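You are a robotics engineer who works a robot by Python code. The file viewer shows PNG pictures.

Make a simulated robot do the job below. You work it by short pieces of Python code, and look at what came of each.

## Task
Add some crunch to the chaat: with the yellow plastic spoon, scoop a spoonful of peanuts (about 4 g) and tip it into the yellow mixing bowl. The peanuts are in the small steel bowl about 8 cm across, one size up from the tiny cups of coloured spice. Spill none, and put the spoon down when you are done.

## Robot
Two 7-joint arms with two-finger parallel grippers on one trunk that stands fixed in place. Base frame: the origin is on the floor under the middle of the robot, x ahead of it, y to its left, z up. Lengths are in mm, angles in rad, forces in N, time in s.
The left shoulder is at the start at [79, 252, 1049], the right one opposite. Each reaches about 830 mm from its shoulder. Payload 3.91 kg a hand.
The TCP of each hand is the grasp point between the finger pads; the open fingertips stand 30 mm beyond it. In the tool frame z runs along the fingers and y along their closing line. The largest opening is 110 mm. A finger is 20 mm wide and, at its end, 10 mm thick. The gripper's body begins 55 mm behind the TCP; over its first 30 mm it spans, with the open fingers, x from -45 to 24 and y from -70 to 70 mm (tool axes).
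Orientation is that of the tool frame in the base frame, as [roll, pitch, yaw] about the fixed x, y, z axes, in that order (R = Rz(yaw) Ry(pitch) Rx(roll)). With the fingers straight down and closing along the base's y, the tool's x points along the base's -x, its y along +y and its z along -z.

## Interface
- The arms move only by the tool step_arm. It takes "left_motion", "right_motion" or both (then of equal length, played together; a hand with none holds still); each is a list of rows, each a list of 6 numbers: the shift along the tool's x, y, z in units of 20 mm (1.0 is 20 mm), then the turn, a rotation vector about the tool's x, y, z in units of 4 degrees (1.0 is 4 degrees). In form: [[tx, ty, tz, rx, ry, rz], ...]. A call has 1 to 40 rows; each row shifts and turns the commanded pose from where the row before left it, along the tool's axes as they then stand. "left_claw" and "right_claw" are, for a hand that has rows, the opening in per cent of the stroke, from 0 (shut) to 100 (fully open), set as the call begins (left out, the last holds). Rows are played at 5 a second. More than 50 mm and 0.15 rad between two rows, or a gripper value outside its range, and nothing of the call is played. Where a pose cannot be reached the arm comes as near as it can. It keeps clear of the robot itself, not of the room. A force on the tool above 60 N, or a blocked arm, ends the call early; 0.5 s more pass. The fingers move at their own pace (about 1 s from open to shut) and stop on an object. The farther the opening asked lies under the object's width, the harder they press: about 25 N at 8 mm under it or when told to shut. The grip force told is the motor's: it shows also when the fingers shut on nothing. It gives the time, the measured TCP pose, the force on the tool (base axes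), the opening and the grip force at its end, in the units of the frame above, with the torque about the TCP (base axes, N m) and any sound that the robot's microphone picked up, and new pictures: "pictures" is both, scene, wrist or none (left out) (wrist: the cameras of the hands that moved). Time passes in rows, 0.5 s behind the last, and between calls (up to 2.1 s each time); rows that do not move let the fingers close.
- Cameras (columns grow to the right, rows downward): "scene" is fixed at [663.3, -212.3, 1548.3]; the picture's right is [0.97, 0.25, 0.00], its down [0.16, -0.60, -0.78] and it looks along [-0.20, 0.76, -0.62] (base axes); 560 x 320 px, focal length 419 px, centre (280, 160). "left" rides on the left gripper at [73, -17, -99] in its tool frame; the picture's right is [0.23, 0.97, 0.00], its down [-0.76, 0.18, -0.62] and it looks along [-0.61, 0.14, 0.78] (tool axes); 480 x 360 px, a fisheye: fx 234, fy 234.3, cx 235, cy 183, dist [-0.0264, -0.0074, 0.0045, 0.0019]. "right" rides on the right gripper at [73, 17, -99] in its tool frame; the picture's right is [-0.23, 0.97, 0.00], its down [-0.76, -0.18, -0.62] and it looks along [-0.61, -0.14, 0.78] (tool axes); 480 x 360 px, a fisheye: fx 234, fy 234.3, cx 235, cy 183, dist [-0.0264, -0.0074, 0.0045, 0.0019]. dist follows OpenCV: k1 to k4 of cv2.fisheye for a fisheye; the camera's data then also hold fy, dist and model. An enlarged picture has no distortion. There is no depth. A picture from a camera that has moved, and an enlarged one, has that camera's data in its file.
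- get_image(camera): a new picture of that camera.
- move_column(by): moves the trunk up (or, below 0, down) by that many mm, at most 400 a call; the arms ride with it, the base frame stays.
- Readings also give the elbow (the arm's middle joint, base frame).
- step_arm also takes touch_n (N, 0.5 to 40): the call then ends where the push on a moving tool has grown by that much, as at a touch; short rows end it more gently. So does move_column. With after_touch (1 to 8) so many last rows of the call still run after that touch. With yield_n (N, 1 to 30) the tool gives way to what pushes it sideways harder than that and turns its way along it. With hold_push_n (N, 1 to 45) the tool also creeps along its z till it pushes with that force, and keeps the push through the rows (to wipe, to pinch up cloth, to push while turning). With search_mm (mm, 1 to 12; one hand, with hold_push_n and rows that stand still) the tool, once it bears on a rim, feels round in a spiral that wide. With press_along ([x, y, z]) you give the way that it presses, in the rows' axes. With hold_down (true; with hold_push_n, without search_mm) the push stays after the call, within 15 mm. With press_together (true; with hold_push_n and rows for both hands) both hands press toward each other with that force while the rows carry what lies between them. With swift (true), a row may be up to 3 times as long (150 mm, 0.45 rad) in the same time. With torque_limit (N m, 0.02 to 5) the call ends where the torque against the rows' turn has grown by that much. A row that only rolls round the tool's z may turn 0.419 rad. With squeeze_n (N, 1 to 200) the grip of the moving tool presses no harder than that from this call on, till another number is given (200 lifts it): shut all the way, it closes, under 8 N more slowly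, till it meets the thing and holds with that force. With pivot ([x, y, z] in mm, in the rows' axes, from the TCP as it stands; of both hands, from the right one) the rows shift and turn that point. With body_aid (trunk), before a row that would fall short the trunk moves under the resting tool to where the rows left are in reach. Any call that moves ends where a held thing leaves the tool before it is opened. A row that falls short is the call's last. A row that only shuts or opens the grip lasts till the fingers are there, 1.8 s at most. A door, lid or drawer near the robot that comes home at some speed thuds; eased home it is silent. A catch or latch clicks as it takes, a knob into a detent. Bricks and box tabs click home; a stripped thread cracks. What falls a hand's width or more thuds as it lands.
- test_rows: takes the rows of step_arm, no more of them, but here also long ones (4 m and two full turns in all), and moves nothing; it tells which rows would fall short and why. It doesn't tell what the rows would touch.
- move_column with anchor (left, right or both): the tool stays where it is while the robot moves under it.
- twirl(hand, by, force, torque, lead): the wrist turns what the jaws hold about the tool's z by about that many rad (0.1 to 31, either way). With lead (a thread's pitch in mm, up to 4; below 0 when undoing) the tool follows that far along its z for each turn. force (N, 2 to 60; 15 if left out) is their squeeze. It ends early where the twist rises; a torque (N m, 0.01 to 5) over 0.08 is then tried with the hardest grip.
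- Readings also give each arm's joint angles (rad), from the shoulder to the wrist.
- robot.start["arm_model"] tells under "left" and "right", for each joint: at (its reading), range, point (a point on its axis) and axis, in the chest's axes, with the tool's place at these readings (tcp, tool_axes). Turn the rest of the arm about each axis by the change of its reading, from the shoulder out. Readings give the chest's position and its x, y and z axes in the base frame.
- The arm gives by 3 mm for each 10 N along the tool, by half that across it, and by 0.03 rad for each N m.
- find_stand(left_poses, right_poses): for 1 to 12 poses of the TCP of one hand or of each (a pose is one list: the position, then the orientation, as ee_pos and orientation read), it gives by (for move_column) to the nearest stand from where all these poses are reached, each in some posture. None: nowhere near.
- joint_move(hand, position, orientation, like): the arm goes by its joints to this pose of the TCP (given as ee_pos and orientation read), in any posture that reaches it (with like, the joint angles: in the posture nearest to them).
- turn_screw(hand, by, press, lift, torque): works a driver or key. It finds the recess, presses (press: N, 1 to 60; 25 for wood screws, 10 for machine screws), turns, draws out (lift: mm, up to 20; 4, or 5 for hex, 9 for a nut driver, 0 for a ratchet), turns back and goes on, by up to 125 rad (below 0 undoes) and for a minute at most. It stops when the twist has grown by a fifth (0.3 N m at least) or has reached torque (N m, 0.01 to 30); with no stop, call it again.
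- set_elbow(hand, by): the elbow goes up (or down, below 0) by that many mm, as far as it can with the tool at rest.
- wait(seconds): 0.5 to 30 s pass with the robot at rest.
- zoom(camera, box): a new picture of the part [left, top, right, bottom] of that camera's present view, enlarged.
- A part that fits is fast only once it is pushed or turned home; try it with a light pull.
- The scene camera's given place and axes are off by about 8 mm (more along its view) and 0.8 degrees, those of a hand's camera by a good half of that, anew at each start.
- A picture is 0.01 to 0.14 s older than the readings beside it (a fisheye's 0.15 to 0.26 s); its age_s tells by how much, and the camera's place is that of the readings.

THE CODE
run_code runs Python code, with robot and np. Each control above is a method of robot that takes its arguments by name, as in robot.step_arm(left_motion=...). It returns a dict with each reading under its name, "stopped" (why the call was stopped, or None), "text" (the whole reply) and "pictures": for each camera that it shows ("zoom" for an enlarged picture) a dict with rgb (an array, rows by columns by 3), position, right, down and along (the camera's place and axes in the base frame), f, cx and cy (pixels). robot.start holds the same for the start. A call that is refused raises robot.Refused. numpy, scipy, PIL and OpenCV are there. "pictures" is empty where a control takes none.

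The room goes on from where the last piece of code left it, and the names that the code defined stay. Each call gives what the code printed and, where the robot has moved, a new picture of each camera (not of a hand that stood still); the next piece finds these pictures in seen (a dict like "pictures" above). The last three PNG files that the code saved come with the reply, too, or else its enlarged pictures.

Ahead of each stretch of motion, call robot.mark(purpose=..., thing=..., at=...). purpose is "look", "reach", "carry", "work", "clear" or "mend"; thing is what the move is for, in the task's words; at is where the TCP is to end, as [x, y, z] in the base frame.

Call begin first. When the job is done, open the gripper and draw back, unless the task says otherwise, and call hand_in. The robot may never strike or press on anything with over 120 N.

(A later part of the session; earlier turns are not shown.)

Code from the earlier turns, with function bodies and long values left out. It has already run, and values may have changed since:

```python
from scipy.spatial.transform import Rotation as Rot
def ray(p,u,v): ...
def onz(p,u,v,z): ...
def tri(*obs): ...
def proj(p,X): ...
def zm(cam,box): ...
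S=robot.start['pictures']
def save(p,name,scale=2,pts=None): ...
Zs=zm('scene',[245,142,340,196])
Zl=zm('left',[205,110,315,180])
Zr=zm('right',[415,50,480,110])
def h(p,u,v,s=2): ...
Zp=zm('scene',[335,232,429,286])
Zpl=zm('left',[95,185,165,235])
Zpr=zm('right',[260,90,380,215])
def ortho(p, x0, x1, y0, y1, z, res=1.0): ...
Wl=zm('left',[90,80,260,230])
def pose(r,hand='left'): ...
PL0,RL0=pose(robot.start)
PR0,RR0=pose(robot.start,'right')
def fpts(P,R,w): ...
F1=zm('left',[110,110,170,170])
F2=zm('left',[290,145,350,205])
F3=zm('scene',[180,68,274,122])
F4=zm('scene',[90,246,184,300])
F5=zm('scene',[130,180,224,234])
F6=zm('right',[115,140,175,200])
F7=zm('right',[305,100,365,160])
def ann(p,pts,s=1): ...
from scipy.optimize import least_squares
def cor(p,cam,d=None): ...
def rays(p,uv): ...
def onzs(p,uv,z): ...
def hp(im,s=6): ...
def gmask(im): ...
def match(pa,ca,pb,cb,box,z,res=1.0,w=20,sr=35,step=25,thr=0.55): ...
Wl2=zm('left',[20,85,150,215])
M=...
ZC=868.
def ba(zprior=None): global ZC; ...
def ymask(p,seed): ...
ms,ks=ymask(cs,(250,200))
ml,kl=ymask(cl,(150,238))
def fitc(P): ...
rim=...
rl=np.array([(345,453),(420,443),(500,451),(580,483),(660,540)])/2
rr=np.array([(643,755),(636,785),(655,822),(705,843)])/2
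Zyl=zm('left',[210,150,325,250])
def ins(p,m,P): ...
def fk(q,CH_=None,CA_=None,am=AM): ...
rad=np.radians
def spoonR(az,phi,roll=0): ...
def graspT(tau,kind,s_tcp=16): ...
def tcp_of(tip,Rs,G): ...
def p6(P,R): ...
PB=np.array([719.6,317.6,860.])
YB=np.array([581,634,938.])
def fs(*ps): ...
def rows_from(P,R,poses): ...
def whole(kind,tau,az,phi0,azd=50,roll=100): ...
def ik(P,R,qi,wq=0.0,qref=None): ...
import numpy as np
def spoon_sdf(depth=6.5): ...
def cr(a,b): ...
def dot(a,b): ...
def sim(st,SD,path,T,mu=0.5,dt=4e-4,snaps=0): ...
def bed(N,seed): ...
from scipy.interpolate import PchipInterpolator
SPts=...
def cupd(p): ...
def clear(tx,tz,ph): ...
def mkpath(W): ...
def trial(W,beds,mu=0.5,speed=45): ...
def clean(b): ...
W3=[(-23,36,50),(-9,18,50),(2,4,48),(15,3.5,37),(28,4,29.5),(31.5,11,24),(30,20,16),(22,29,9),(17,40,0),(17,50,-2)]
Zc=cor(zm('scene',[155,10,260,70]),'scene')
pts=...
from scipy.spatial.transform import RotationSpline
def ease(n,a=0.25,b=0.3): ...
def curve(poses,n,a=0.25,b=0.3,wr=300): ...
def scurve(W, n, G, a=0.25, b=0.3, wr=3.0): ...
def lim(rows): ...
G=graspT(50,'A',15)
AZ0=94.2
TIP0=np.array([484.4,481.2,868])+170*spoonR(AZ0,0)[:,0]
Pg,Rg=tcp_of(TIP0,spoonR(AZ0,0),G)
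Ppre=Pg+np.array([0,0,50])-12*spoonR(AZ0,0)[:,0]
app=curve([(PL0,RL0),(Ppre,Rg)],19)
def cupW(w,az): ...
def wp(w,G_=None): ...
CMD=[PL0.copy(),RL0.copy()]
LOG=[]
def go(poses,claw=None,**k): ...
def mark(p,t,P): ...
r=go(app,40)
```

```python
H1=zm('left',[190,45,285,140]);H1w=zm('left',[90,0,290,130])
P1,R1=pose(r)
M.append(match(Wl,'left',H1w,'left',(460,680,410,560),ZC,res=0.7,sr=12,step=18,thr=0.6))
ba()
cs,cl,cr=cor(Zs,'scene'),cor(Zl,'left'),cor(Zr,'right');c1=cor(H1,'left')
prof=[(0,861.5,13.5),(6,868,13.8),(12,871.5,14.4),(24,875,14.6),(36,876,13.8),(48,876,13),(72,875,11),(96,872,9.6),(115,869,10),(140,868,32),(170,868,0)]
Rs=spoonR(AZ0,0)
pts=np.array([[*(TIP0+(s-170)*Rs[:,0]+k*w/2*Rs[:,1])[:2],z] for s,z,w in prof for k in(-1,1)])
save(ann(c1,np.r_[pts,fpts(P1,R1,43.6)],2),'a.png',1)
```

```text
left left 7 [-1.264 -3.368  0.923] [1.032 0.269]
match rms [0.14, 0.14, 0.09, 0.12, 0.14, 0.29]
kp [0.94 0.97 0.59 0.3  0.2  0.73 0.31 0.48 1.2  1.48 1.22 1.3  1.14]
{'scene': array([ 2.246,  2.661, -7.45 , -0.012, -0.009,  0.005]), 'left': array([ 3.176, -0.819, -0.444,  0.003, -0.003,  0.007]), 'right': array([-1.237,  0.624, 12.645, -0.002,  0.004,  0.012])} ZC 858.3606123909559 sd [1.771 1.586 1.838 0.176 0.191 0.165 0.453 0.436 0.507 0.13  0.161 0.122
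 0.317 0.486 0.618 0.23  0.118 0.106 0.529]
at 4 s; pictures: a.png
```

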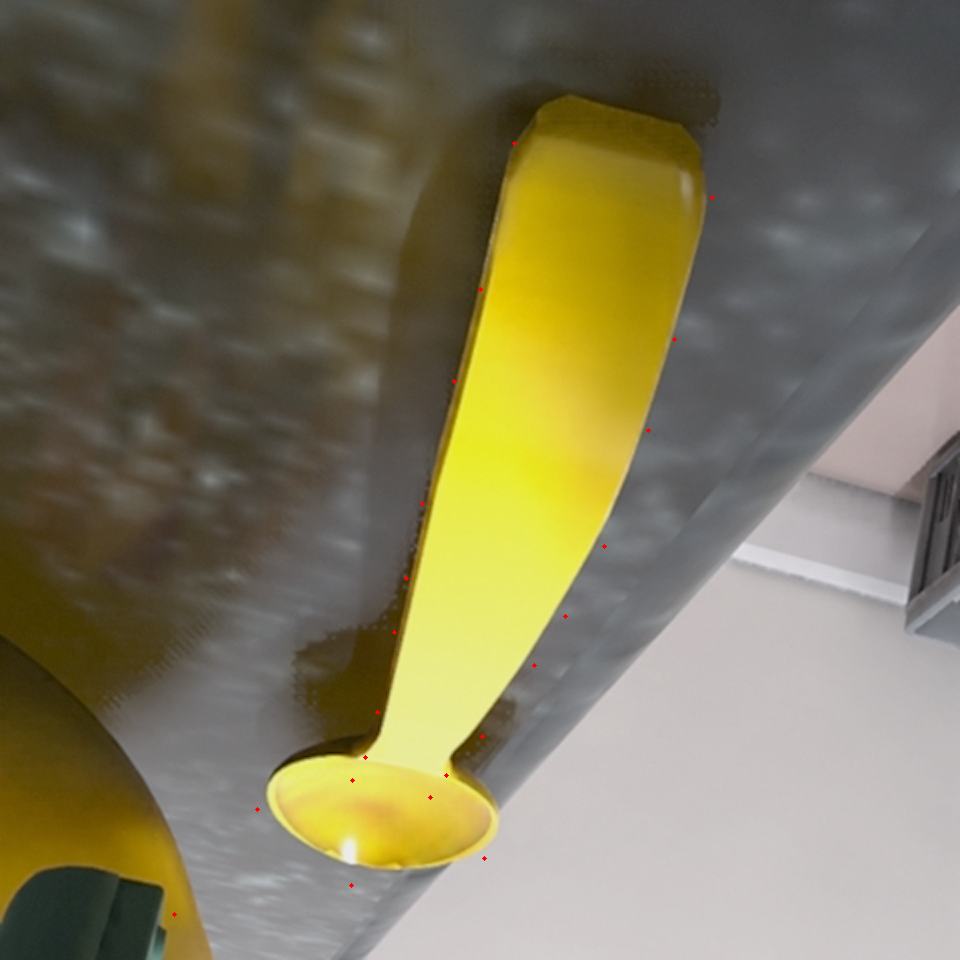

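```python
def camtool(p,P,R):
    A=np.stack([p['right'],p['down'],p['along']],1);return R.T@(p['position']-P),np.degrees(Rot.from_matrix(R.T@A).as_rotvec())
print(camtool(S['left'],PL0,RL0),camtool(H1,P1,R1))
print(fk(np.array(r['left_joint angles']),np.array(r['chest position']),np.array(r['chest axes']).T)[0])
F8=zm('left',[175,90,295,210])
save(ann(cor(F8,'left'),fpts(P1,R1,43.6),2),'a.png',1)
save(ann(cor(H1w,'left'),None,2),'b.png',1)
```

```text
(array([ 72.395, -18.987, -97.761]), array([-32.495, -25.784,  73.722])) (array([ 75.015, -18.82 , -97.862]), array([-32.488, -25.809,  73.742]))
[483.456 484.515 936.727]
at 4 s; pictures: a.png, b.png
```

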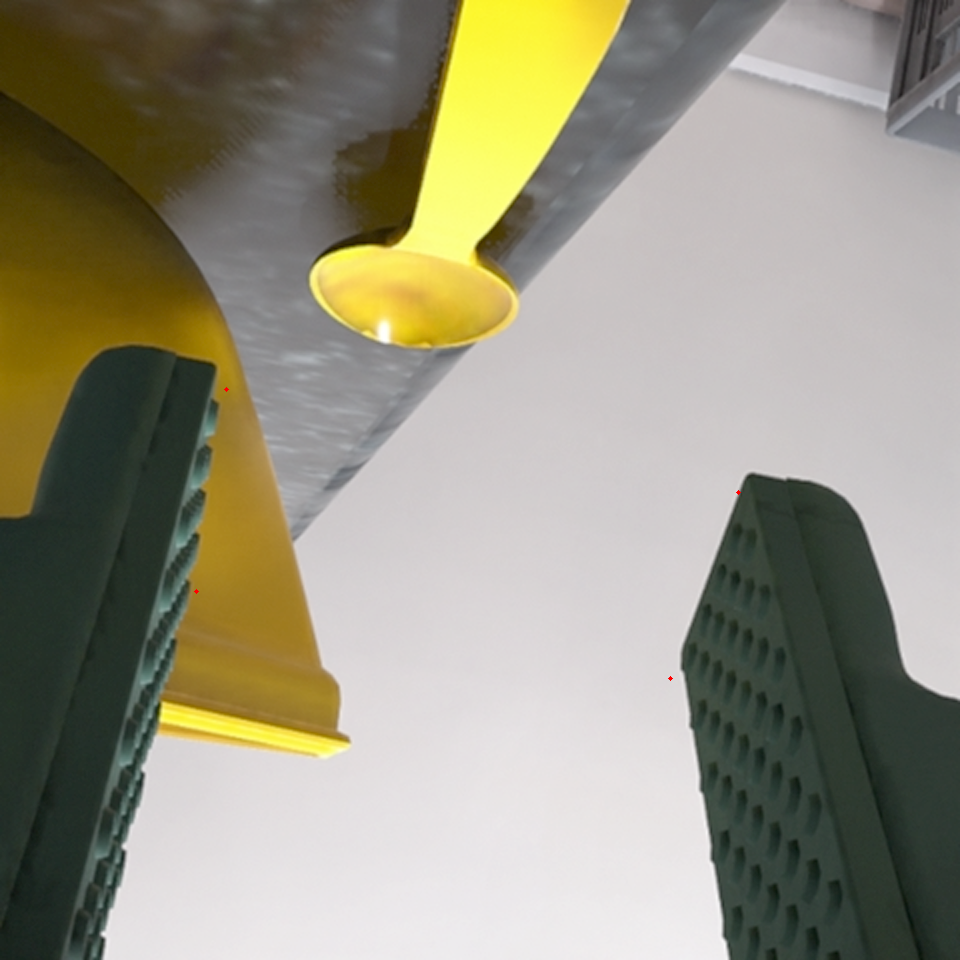

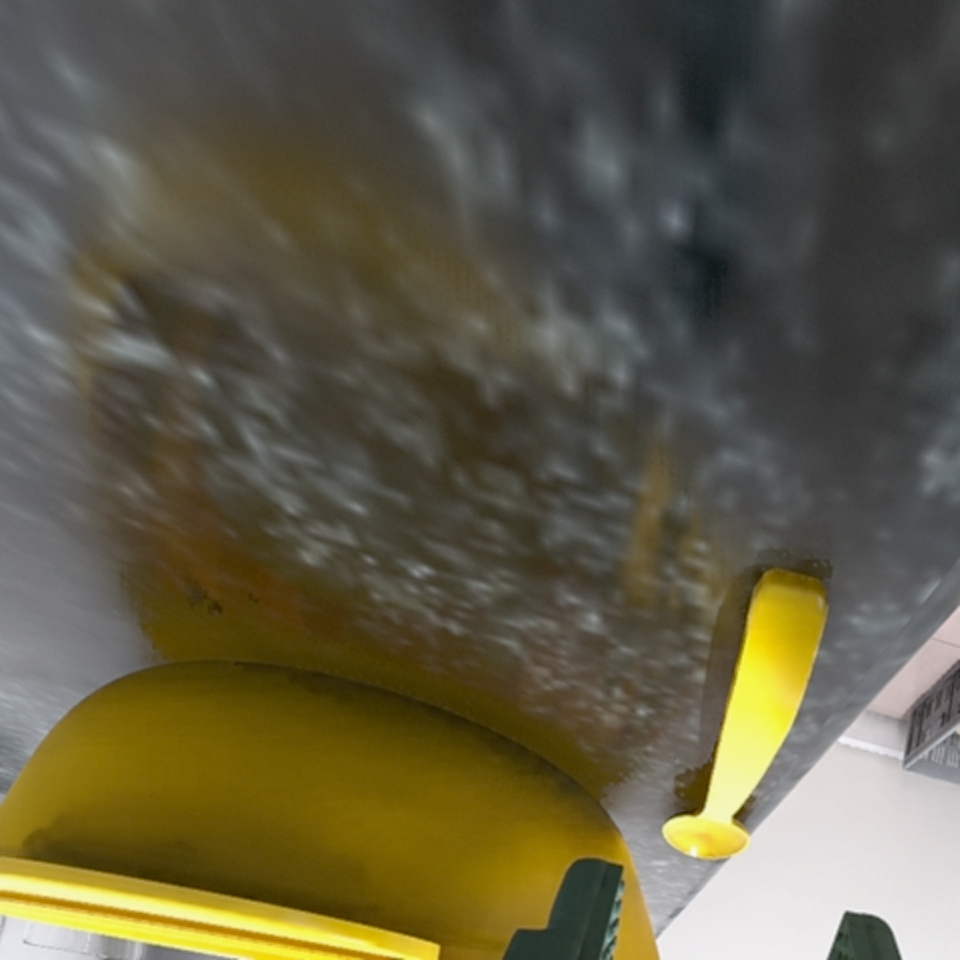

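```python
MT=(np.array([73.7,-18.9,-97.8]),Rot.from_rotvec(rad([-32.49,-25.8,73.73])).as_matrix())
def fix(p,P,R):
    p['position']=P+R@MT[0];B=R@MT[1];p['right'],p['down'],p['along']=B[:,0],B[:,1],B[:,2];return p
for p in (Zl,Zpl,Wl,Wl2,F1,F2,Zyl): fix(p,PL0,RL0)
for p in (H1,H1w,F8): fix(p,P1,R1)
fl=fpts(PL0,RL0,109.8+1.7);fr=fpts(PR0,RR0,109.8+1.7);f1=fpts(P1,R1,43.8+1.7)
KP=[(F1,'left',fl[1],np.array([482,222])/1.5),(F1,'left',fl[0],np.array([487,490])/1.5),(F2,'left',fl[3],np.array([298,171])/1.5),(F2,'left',fl[2],np.array([173,407])/1.5),
(F8,'left',f1[1],np.array([216,363])/2),(F8,'left',f1[3],np.array([747,472])/2),(F8,'left',f1[2],np.array([681,655])/2),
(F6,'right',fr[1],np.array([381,189])/1.5),(F6,'right',fr[0],np.array([523,439])/1.5),(F7,'right',fr[3],np.array([221,236])/1.5),(F7,'right',fr[2],np.array([215,517])/1.5),
(F3,'scene',fl[3],np.array([435,132])/1.25),(F3,'scene',fl[2],np.array([498,141])/1.25),(F4,'scene',fr[0],np.array([404,285])/1.25),(F5,'scene',fr[3],np.array([314,252])/1.25),(F5,'scene',fr[2],np.array([412,272])/1.25)]
ba()
M[-1]=match(Wl,'left',H1w,'left',(460,680,410,560),ZC,res=0.6,sr=10,step=14,thr=0.6);ba()
cs,cl,cr=cor(Zs,'scene'),cor(Zl,'left'),cor(Zr,'right');c1=cor(H1,'left')
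print('neck',tri(h(cs,553,213),h(cl,625,503),h(c1,410,763)))
print('end',tri(h(cs,461,599),h(cl,83,417),h(cr,461,818),h(c1,615,135)))
pts=np.array([[*(TIP0+(s-170)*Rs[:,0]+k*w/2*Rs[:,1])[:2],z+ZC-860] for s,z,w in prof for k in(-1,1)])
save(ann(c1,np.r_[pts,f1],2),'a.png',1)
```

```text
match rms [0.09, 0.09, 0.05, 0.07, 0.06, 0.27]
kp [0.12 0.2  0.26 0.34 0.16 0.32 0.19 0.15 0.51 0.35 0.16 0.13 0.51 0.39
 0.53 0.4 ]
{'scene': array([ 1.323,  3.733, -7.882, -0.01 , -0.008,  0.005]), 'left': array([ 3.409,  0.004, -1.462,  0.001, -0.003,  0.007]), 'right': array([-1.124,  0.956, 10.677, -0.002,  0.003,  0.013])} ZC 860.0278735186857 sd [1.318 1.447 1.411 0.161 0.148 0.152 0.299 0.323 0.41  0.099 0.142 0.109
 0.307 0.441 0.586 0.196 0.115 0.097 0.457]
left left 26 [ 0.076 -0.163  0.927] [0.429 0.3  ]
match rms [0.1, 0.1, 0.05, 0.07, 0.07, 0.26]
kp [0.12 0.16 0.29 0.35 0.19 0.31 0.17 0.14 0.52 0.34 0.16 0.11 0.5  0.4
 0.54 0.41]
{'scene': array([ 1.388,  3.588, -8.053, -0.01 , -0.008,  0.005]), 'left': array([ 3.431,  0.034, -1.454,  0.001, -0.003,  0.007]), 'right': array([-1.127,  0.938, 10.689, -0.003,  0.003,  0.013])} ZC 859.9267939300255 sd [1.32  1.393 1.346 0.155 0.147 0.144 0.293 0.319 0.371 0.094 0.131 0.107
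 0.305 0.434 0.581 0.188 0.112 0.096 0.426]
neck (array([474.974, 596.621, 868.194]), [0.42, 1.0, 1.39])
end (array([484.695, 481.267, 861.351]), [0.5, 0.51, 0.35, 0.27])
at 4 s; pictures: a.png
```

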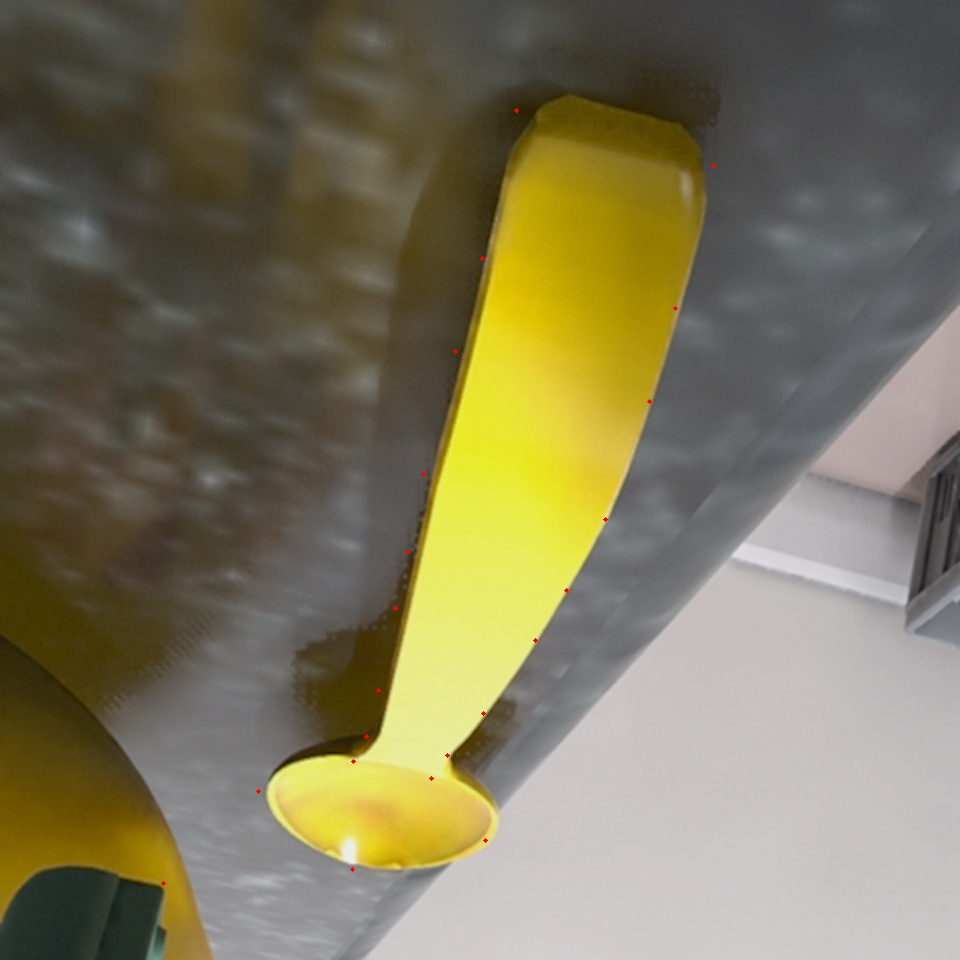

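```python
AZ0=94.7;TIP0=np.array([484.5,481.2,868])+170*spoonR(AZ0,0)[:,0]
Pg,Rg=tcp_of(TIP0,spoonR(AZ0,0),G);Pg=Pg+[0,0,0.3]
CMD[:]=[P1,R1]
mark('reach','yellow plastic spoon',Pg)
r=go(curve([(P1,R1),(Pg,Rg)],7,0.25,0.6))
P2,R2=pose(r)
H2=fix(zm('left',[180,90,290,200]),P2,R2)
Rs=spoonR(AZ0,0);pts=np.array([[*(TIP0+(s-170)*Rs[:,0]+k*w/2*Rs[:,1])[:2],z] for s,z,w in prof for k in(-1,1)])
save(ann(cor(H2,'left'),np.r_[pts,fpts(P2,R2,45.5)],2),'a.png',1)
```

```text
time_s: 6.1
left_ee_pos: [482.9, 495.4, 889.8]
left_orientation: [-3.14, 0.872, -1.493]
left_ft_force: [-0.1, -0.7, 0.0]
left_moment: [0.01, 0.0, 0.0]
left_width: 43.6
left_grip_force: 0.0
left_joint angles: [-0.262, 2.347, 0.417, 1.873, 1.351, -1.587, 2.505]
left_elbow: [277.4, 481.9, 1188.9]
right_ee_pos: [425.4, 73.4, 1158.7]
right_orientation: [3.141, 0.003, -3.141]
right_ft_force: [-0.2, -0.5, -0.3]
right_moment: [0.01, 0.0, -0.01]
right_width: 109.8
right_grip_force: 0.1
right_joint angles: [2.621, -0.086, -1.204, 1.203, -1.208, 2.011, -1.681]
right_elbow: [366.3, -195.4, 1207.9]
left joints allow a turn about the tool's z of: [5.411, -0.524]
trunk travel left (down, up): [-311.0, 204.0]
chest position: [62.8, 0.2, 1058.0]
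chest axes: [[0.8379, 0.0, -0.5458], [0.0, 1.0, 0.0], [0.5458, 0.0, 0.8379]]
err [-0.371 -0.75   0.556] [-0.033 -0.062 -0.312]
at 6 s; pictures: scene, left, a.png
```

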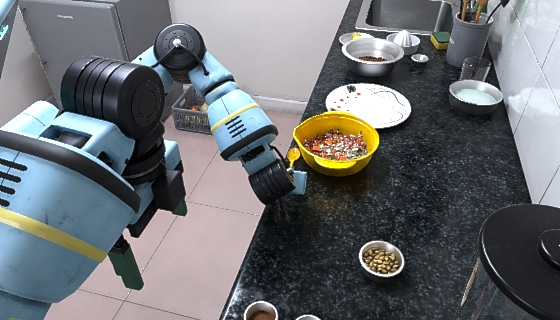

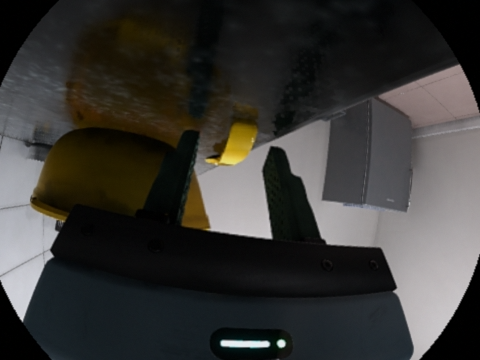

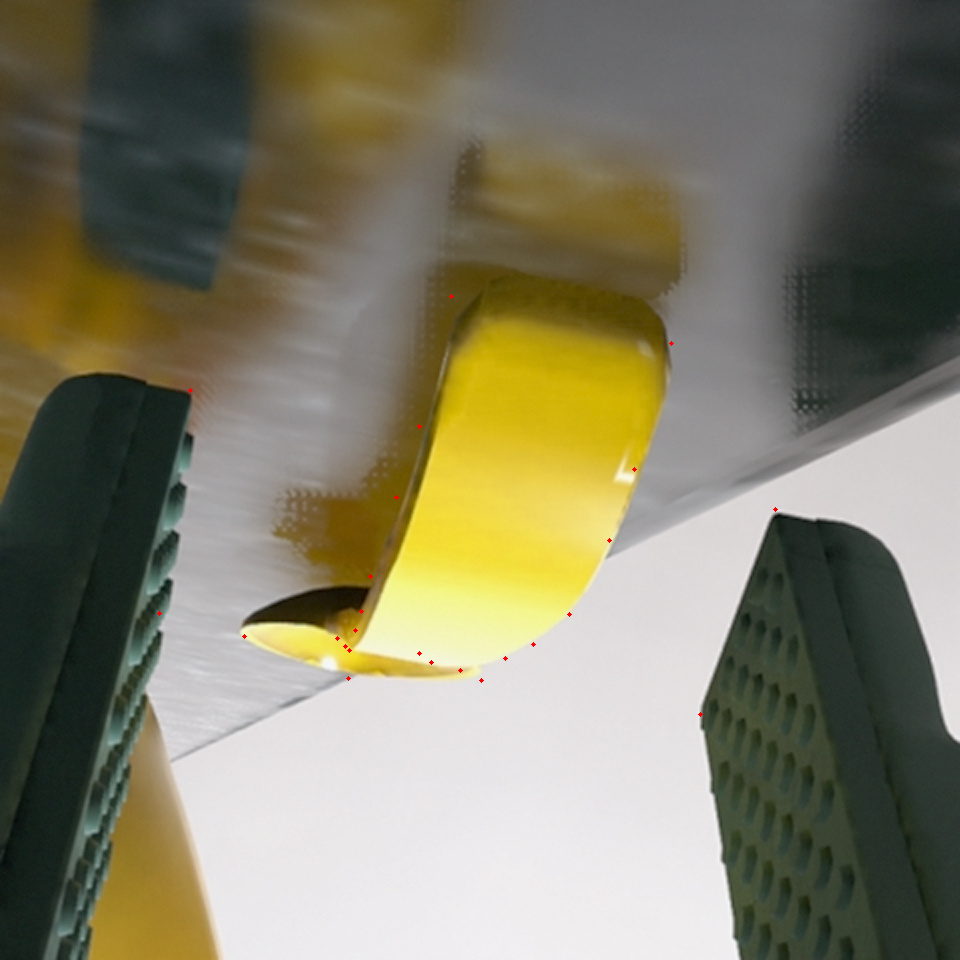

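```python
B0=zm('scene',[270,140,326,172])
CMD[:]=[P2,R2]
r=go([(P2,R2)]*2,0)
P3,R3=pose(r)
H3=fix(zm('left',[180,90,290,200]),P3,R3);B1=zm('scene',[270,140,326,172])
save(ann(cor(H3,'left'),pts,2),'a.png',1)
save(np.concatenate([ann(cor(B0,'scene'),pts),ann(cor(B1,'scene'),pts)],0),'b.png',1.5)
```

```text
time_s: 7.0
left_ee_pos: [483.1, 495.4, 889.8]
left_orientation: [3.141, 0.875, -1.495]
left_ft_force: [0.1, -0.2, -0.1]
left_mean force: [0.3, -0.01, -0.02]
left_moment: [0.01, -0.01, -0.03]
left_width: 13.2
left_grip_force: 25.3
left_joint angles: [-0.262, 2.347, 0.417, 1.871, 1.351, -1.587, 2.505]
left_elbow: [276.9, 481.2, 1187.6]
right_ee_pos: [425.4, 73.4, 1158.6]
right_orientation: [3.141, 0.003, -3.141]
right_ft_force: [-0.6, 0.1, -0.7]
right_mean force: [-0.22, -0.04, -0.07]
right_moment: [-0.02, 0.03, -0.02]
right_width: 109.8
right_grip_force: 0.0
right_joint angles: [2.621, -0.086, -1.204, 1.203, -1.208, 2.011, -1.681]
right_elbow: [366.3, -195.4, 1207.9]
left joints allow a turn about the tool's z of: [5.411, -0.524]
trunk travel left (down, up): [-311.0, 204.0]
chest position: [62.9, 0.2, 1058.0]
chest axes: [[0.8379, 0.0, -0.5458], [0.0, 1.0, 0.0], [0.5458, 0.0, 0.8379]]
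err [0.2 0.  0. ] [ 0.165  0.093 -0.019]
at 7 s; pictures: scene, left, a.png, b.png
```

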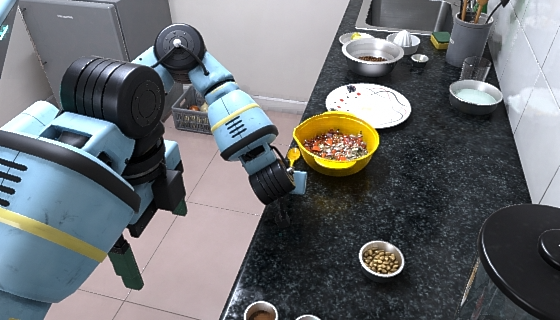

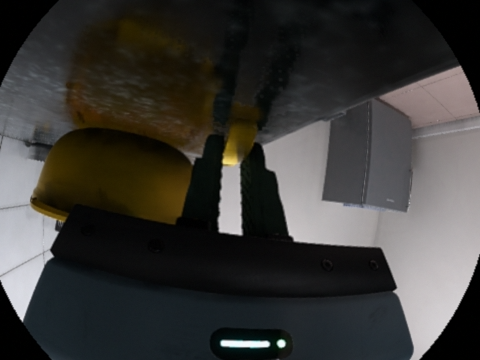

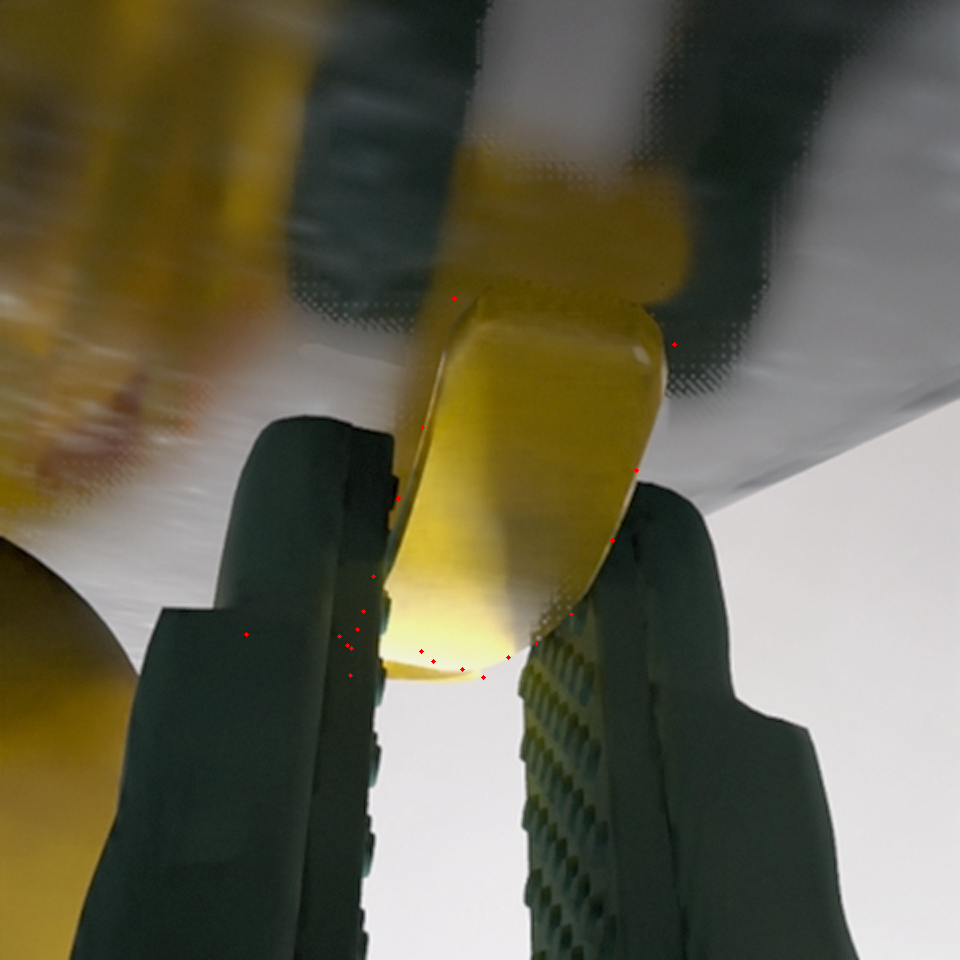

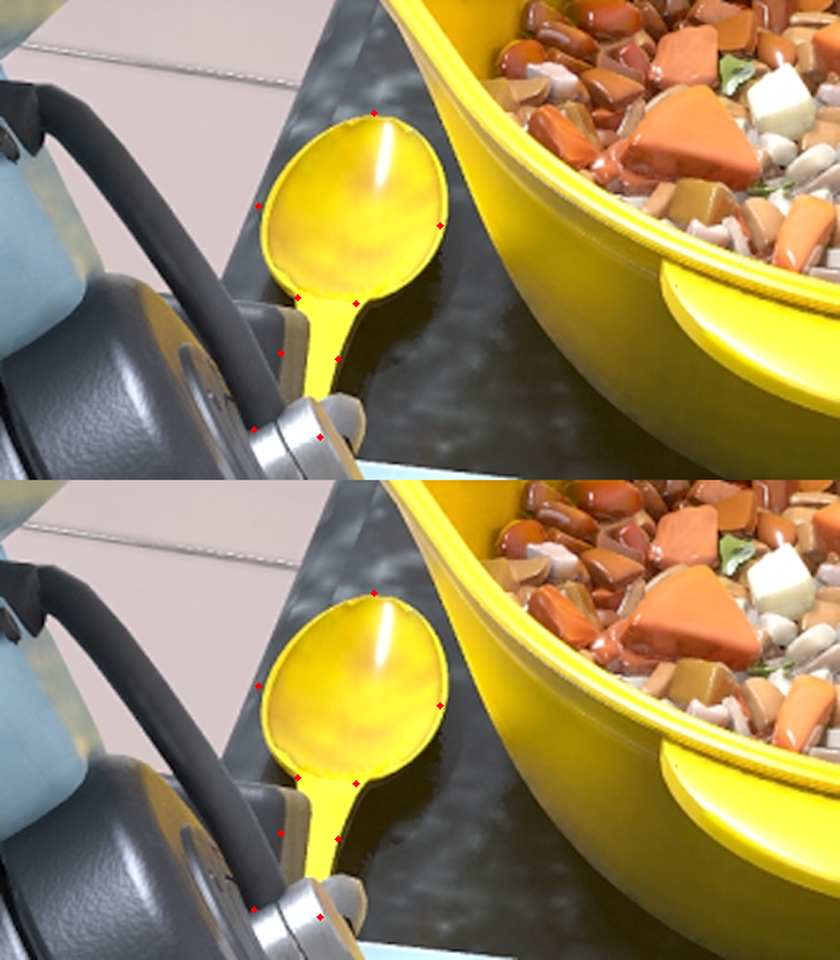

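```python
th=np.linspace(0,2*np.pi,720)
def egg(a,b,k): return np.c_[-a+a*np.cos(th),b*np.sin(th)*(1-k*np.cos(th)),0*th]
from scipy.spatial import cKDTree
def d2c(C,pts):
    _,i=cKDTree(C).query(pts);t=C[(i+1)%len(C)]-C[i-1];t/=np.linalg.norm(t,axis=1,keepdims=True);e=pts-C[i];return e[:,0]*t[:,1]-e[:,1]*t[:,0]
o1=np.array([(268,790),(278,770),(305,757),(340,754),(275,815),(300,840),(345,862),(395,869),(440,866),(480,850),(498,825),(492,800),(470,780)])/2
obs=[(cs,ks[ks[:,1]<103][::4]),(cl,kl[kl[:,0]>322][::5]),(c1,o1)]
def f(x):
    C=egg(*x[6:9])@spoonR(*x[3:6]).T+x[:3]
    return np.concatenate([d2c(proj(p,C),k)/p['f']*np.linalg.norm(p['position']-x[:3])*(3 if len(k)<20 else 1) for p,k in obs]+[[(x[3]-94.5)*2,x[5]*0.5]])
s=least_squares(f,np.r_[TIP0,AZ0,0,0,27.5,16,0.1]);print(s.x,np.sqrt(np.mean(s.fun**2)));SF=s.x
cp=cor(Zp,'scene');cpl=cor(Zpl,'left');cpr=cor(Zpr,'right')
for z in (894,895,896):
    c,r_,e=fitc(onzs(cp,rim,z))
    print(z,c,round(r_,1),np.linalg.norm(onzs(cpl,rl,z)[:,:2]-c,axis=1),np.linalg.norm(onzs(cpr,rr,z)[:,:2]-c,axis=1))
```

```text
[471.609 649.754 867.664  94.062   0.265  -0.334  27.71   15.689   0.128] 0.8917567281217177
894 [720.073 318.269] 42.4 [42.635 41.721 41.521 39.993 39.677] [42.921 43.638 43.36  43.601]
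895 [719.992 317.449] 42.3 [42.724 42.433 42.721 41.534 41.299] [42.794 43.221 42.553 42.549]
896 [719.911 316.629] 42.2 [42.885 43.201 43.953 43.082 42.922] [42.689 42.823 41.757 41.499]
at 7 s; pictures: none, as the robot has not moved
```

```python
TIP0=SF[:3].copy();AZ0=94.3;Rs=spoonR(AZ0,0);G=(Rs.T@(P3-TIP0),Rs.T@R3);G0=G;print(G[0])
PB=np.array([720.0,317.3,860.])
# yellow bowl as a point cloud
YP=[]
for z,rr_ in ((860,70),(868,82),(880,89),(895,93),(910,97),(925,100),(932,104),(939,104)):
    for a in np.arange(0,360,3):
        da=abs((a-186+180)%360-180);ex=max(0,1-max(da-8,0)/25)*7*(z-860)/79
        YP.append([YB[0]+(rr_+ex)*np.cos(rad(a)),YB[1]+(rr_+ex)*np.sin(rad(a)),z])
for a0 in (276,96):
    for a in np.arange(-28,29,3):
        for rr_ in (110,124-12*(a/28)**2): YP.append([YB[0]+rr_*np.cos(rad(a+a0)),YB[1]+rr_*np.sin(rad(a+a0)),934])
YT=cKDTree(np.array(YP))
def box(x,y,z,st=8):
    return np.stack(np.meshgrid(*[np.linspace(a,b,max(2,int((b-a)/st)+1)) for a,b in (x,y,z)]),-1).reshape(-1,3)
HP=np.r_[box((-10,10),(-24,24),(-55,30)),box((-45,24),(-70,70),(-110,-55)),box((-40,40),(-40,40),(-150,-110)),box((65,102),(-35,0),(-122,-96)),box((-60,60),(-60,60),(-245,-150),15)]
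SA=np.r_[SPts[::5],box((-170,-120),(-7,7),(-6,8))]
def spoon_of(P,R,G_=None):
    G_=G if G_ is None else G_;Rs=R@G_[1].T;return P-Rs@G_[0],Rs
def check(poses):
    o=[]
    for P,R in poses:
        t,Rs=spoon_of(P,R);sp=SA@Rs.T+t;hp_=HP@R.T+P
        o.append([*t,YT.query(sp)[0].min(),YT.query(hp_)[0].min(),sp[:,2].min()-860,hp_[:,2].min()-860,hp_[:,1].min()])
    print(np.round(o).astype(int));rw=rows_from(*CMD,poses);print(lim(rw),robot.test_rows(left_motion=rw)['text'])
CMD[:]=[P3,R3]
AZ=0
WA=[[*TIP0,AZ0,0,0],[468,640,884,94.3,0,0],[457,590,928,91,0,0],[488,555,968,77,6,0],[600,460,968,42,26,0],[682,335,930,5,46,0],cupW((-26,41,50),AZ)]
pa=scurve(WA,30,G,0.25,0.3);check(pa)
for az in (10,0,-10,-20):
  for ph in (50,52,54):
    L=pa[1:-4:2]+[wp(cupW((-26,41,ph),az)),wp(cupW((-9,18,ph),az)),wp(cupW((2,4,ph-2),az))]+[wp(cupW(w,az)) for w in W3[3:]]
    print(az,ph,robot.test_rows(left_motion=rows_from(*CMD,L))['text'][:130])
```

```text
[-154.781    0.115   22.136]
[[471 649 870  10  41   2   5 264]
 [470 645 877   6  45   8  12 260]
 [467 638 886   9  49  18  22 253]
 [464 626 898   9  57  30  33 242]
 [460 610 911  13  67  43  46 226]
 [457 594 925  17  82  56  60 211]
 [460 581 940  20  96  72  76 199]
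 [470 570 956  25 111  89  98 191]
 [484 559 967  32 124 101 115 187]
 [496 547 968  32 133 103 121 184]
 [510 536 968  33 140 103 127 184]
 [525 524 968  34 147 104 133 187]
 [540 512 968  35 152 105 139 192]
 [556 500 968  37 154 105 146 199]
 [572 487 968  41 155 105 152 207]
 [587 474 968  48 156 106 158 216]
 [600 460 968  58 158 106 164 225]
 [611 446 967  71 161 106 169 233]
 [623 430 965  85 163 104 172 240]
 [634 414 962 100 166 101 174 247]
 [644 397 958 116 169  96 175 252]
 [654 380 952 130 172  91 175 257]
 [663 365 946 145 176  85 173 259]
 [672 351 940 157 179  79 171 260]
 [679 340 933 168 183  72 168 256]
 [684 331 927 177 185  66 164 253]
 [689 325 917 183 184  56 156 251]
 [692 321 908 187 184  47 149 249]
 [693 318 903 190 183  42 145 248]
 [694 317 901 191 183  40 144 247]]
(np.float64(24.0), np.float64(0.103)) every row is in reach
10 50 every row is in reach
10 52 every row is in reach
10 54 left hand would fall short: row 15, 16 (row 15: joint 2 at its end (1 is at the shoulder); short by 25.0 mm and 0.0 rad; another p
0 50 every row is in reach
0 52 every row is in reach
0 54 left hand would fall short: row 15 (row 15: joint 2 at its end (1 is at the shoulder); short by 13.0 mm and 0.0 rad; another postu
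-10 50 every row is in reach
-10 52 every row is in reach
-10 54 left hand would fall short: row 15 (row 15: joint 2 at its end (1 is at the shoulder); short by 5.0 mm and 0.0 rad; another postur
-20 50 every row is in reach
-20 52 every row is in reach
-20 54 left hand would fall short: row 15 (row 15: joint 2 at its end (1 is at the shoulder); short by 6.0 mm and 0.0 rad; another postur
at 7 s; pictures: scene
```

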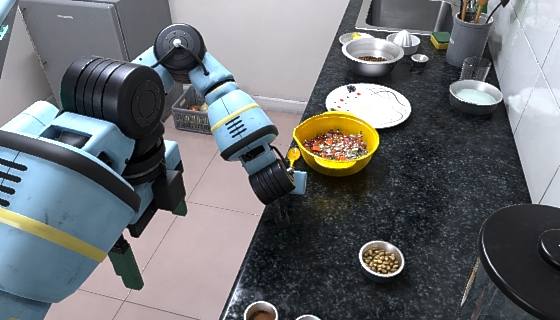

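```python
print([np.linalg.norm(onz(cl,325,323.5,z)[:2]-YB[:2]).round() for z in (862,870,880,895)])
AZ=-5
WA=[[*TIP0,AZ0,0,0],[463,641,886,94.3,0,0],[450,603,928,89,0,0],[486,570,968,72,5,0],[600,465,968,39,25,0],[682,337,930,0,46,0],cupW((-26,41,50),AZ)]
pa=scurve(WA,30,G,0.25,0.3);check(pa)
assert robot.test_rows(left_motion=rows_from(*CMD,pa))['text'].startswith('every')
mark('carry','yellow plastic spoon to the peanuts',pa[-1][0])
r=go(pa)
def model_pts(P,R,G_=None):
    t,Rs=spoon_of(P,R,G_)
    return np.r_[egg(*SF[6:9])[::30],[[s-169.1,k*w/2,z-867.7] for s,z,w in prof[:-2] for k in(-1,1)]]@Rs.T+t
def ring(c,r_,z,n=24): return np.array([[c[0]+r_*np.cos(a),c[1]+r_*np.sin(a),z] for a in np.linspace(0,2*np.pi,n,endpoint=False)])
def look(r,over=True,sb=[330,222,434,282],hb=[180,100,290,210]):
    P,R=pose(r);a=zm('scene',sb);b=fix(zm('left',hb),P,R);pts=np.r_[model_pts(P,R),ring(PB,42.3,895.1)] if over else None
    save(ann(cor(a,'scene'),pts,2),'a.png',1);save(ann(cor(b,'left'),pts,2),'b.png',1);return a,b
A4,H4=look(r,sb=[315,210,441,282]);P4,R4=pose(r)
```

```text
[np.float64(70.0), np.float64(75.0), np.float64(82.0), np.float64(92.0)]
[[470 649 870  10  41   2   5 264]
 [467 646 877   7  45   8  12 261]
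 [463 641 887  11  49  18  22 256]
 [458 631 899  13  57  31  35 246]
 [452 617 914  18  71  46  49 234]
 [450 603 928  18  86  60  64 220]
 [455 592 944  19  99  76  81 209]
 [468 583 959  23 111  92 100 203]
 [482 573 968  28 121 101 114 202]
 [496 561 968  28 127 102 119 201]
 [510 549 968  28 133 103 124 202]
 [525 536 968  29 139 104 130 205]
 [542 522 968  31 144 104 137 209]
 [558 508 968  33 146 105 143 215]
 [573 494 968  37 147 105 150 221]
 [588 479 968  44 149 106 156 229]
 [601 464 968  55 152 106 162 237]
 [612 449 967  68 155 105 167 245]
 [623 433 965  82 157 104 171 253]
 [634 416 962  97 160 101 173 261]
 [644 399 958 112 162  96 174 267]
 [654 383 953 127 165  91 174 273]
 [663 367 946 141 168  85 173 275]
 [671 354 940 153 171  79 170 272]
 [678 342 934 164 174  73 168 269]
 [684 334 927 173 176  66 164 265]
 [689 327 917 179 175  56 157 260]
 [692 323 908 183 174  47 150 256]
 [693 320 903 186 174  42 145 254]
 [694 320 901 186 174  40 144 253]]
(np.float64(23.0), np.float64(0.105)) every row is in reach
time_s: 13.3
left_ee_pos: [615.1, 327.7, 1032.3]
left_orientation: [3.141, 0.001, 3.059]
left_ft_force: [0.1, 0.4, 0.4]
left_moment: [0.0, 0.02, 0.0]
left_width: 13.2
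left_grip_force: 24.8
left_joint angles: [-0.38, 2.52, 0.99, 1.168, 2.089, -1.599, 0.326]
left_elbow: [320.9, 423.0, 1199.9]
right_ee_pos: [425.7, 73.5, 1158.3]
right_orientation: [3.141, 0.003, -3.141]
right_ft_force: [-0.7, -0.7, 0.5]
right_moment: [0.02, -0.01, 0.01]
right_width: 109.8
right_grip_force: 0.0
right_joint angles: [2.62, -0.086, -1.204, 1.204, -1.208, 2.011, -1.681]
right_elbow: [366.3, -197.3, 1209.3]
left joints allow a turn about the tool's z of: [3.316, -2.618]
trunk travel left (down, up): [-311.0, 204.0]
chest position: [63.0, 0.2, 1058.3]
chest axes: [[0.838, 0.0, -0.5457], [0.0, 1.0, 0.0], [0.5457, 0.0, 0.838]]
err [ 3.211  0.826 -1.498] [-0.026  0.079  0.24 ]
at 13 s; pictures: scene, left, a.png, b.png
```

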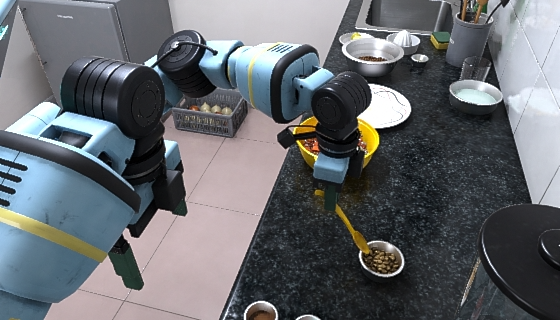

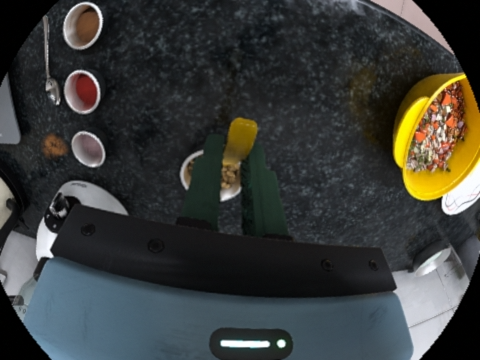

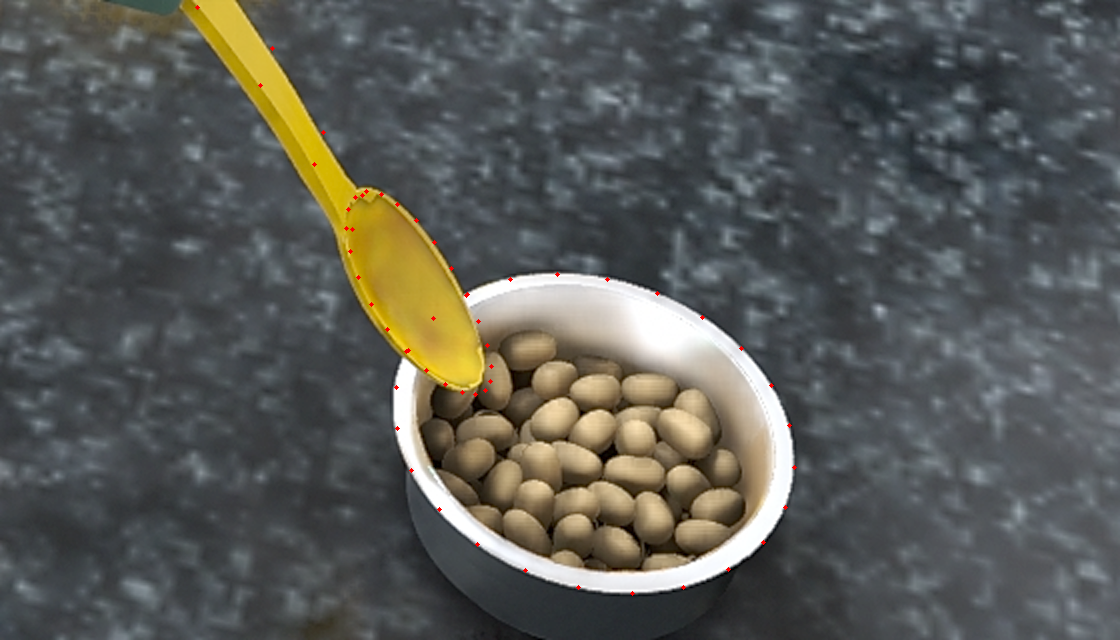

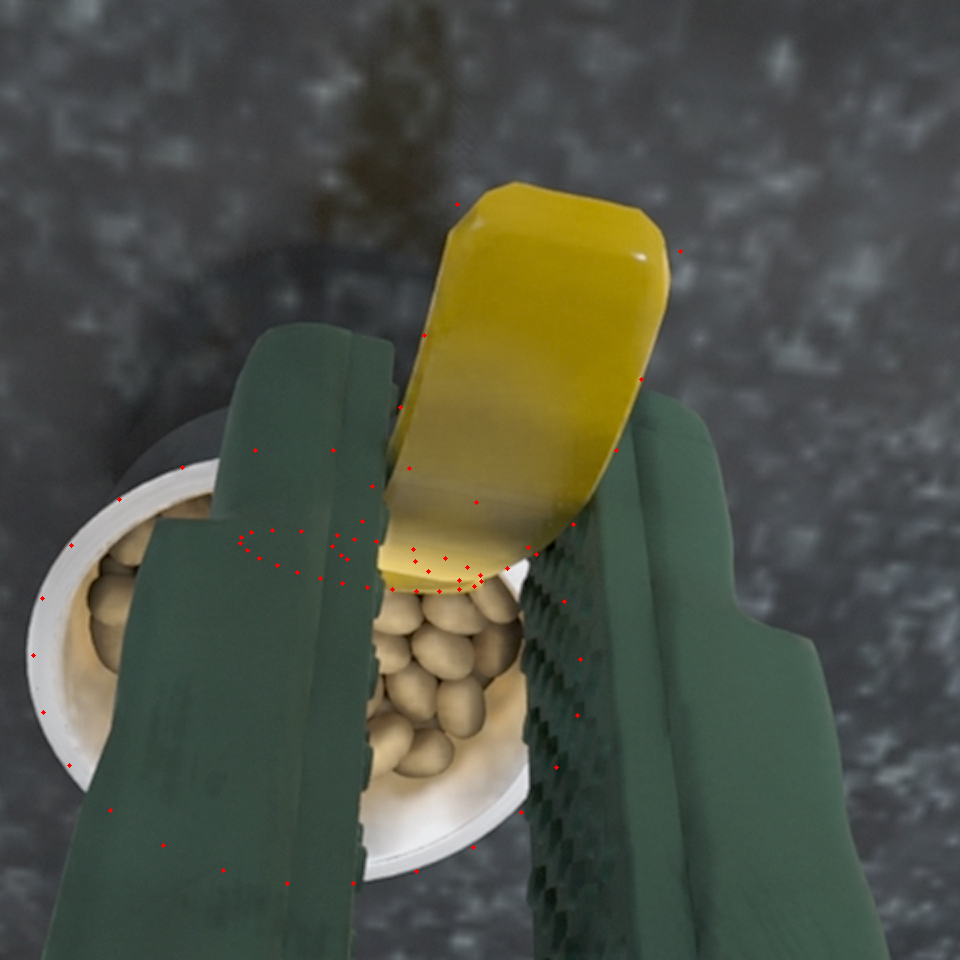

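```python
print(fk(np.array(r['left_joint angles']))[0],P4)
OFF=np.array([-1.3,0.5,1.2]);CMD[:]=[P4+OFF,R4]
def curW():
    t,Rs=spoon_of(*CMD);return [*t,*Rot.from_matrix(Rs).as_euler('ZYX',degrees=True)]
print(np.array(curW())-[*PB,0,0,0])
WS=[curW()]+[cupW(w,AZ) for w in [(-9,19,50),(2.5,5.2,47.5),(15,4.8,37),(28.5,5.2,29)]]
ps=scurve(WS,22,G,0.12,0.15,wr=2.2);check(ps[1::2])
assert robot.test_rows(left_motion=rows_from(*CMD,ps))['text'].startswith('every')
mark('work','scoop peanuts with the yellow spoon',ps[-1][0])
r=go(ps,touch_n=3.5)
A5,H5=look(r,sb=[315,222,441,294]);P5,R5=pose(r)
```

```text
[ 613.866  327.21  1033.664] [ 615.1  327.7 1032.3]
[-24.143   3.876  40.592  -4.799  50.076  -0.051]
[[699 320 896 185 172  36 139 254]
 [704 319 889 185 171  28 131 253]
 [709 318 881 185 170  20 124 252]
 [715 318 873 184 169  12 115 251]
 [721 317 866 183 164   5 105 251]
 [726 317 865 182 159   4 100 252]
 [730 316 865 180 151   4  93 252]
 [735 316 865 178 144   3  85 253]
 [740 316 865 177 138   3  77 254]
 [746 315 865 176 133   3  71 254]
 [748 315 865 176 131   3  68 254]]
(np.float64(10.1), np.float64(0.073)) every row is in reach
time_s: 18.1
left_ee_pos: [623.9, 324.7, 958.9]
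left_orientation: [3.14, 0.368, 3.051]
left_ft_force: [-0.7, -0.7, 0.6]
left_moment: [-0.01, -0.05, -0.02]
left_width: 13.2
left_grip_force: 24.5
left_joint angles: [-0.415, 2.3, 0.986, 1.593, 1.74, -1.127, 0.583]
left_elbow: [288.7, 483.5, 1163.8]
right_ee_pos: [425.2, 73.4, 1158.7]
right_orientation: [3.141, 0.003, -3.141]
right_ft_force: [-0.7, 0.1, -0.1]
right_moment: [0.01, -0.01, -0.02]
right_width: 109.8
right_grip_force: 0.1
right_joint angles: [2.62, -0.086, -1.204, 1.204, -1.208, 2.011, -1.681]
right_elbow: [366.1, -195.1, 1205.1]
left joints allow a turn about the tool's z of: [3.491, -2.443]
trunk travel left (down, up): [-311.0, 204.0]
chest position: [62.7, 0.1, 1058.2]
chest axes: [[0.8381, 0.0, -0.5455], [0.0, 1.0, 0.0001], [0.5455, -0.0001, 0.8381]]
err [-0.333 -1.094 -0.7  ] [ 0.037  0.046 -0.207]
at 19 s; pictures: scene, left, a.png, b.png
```

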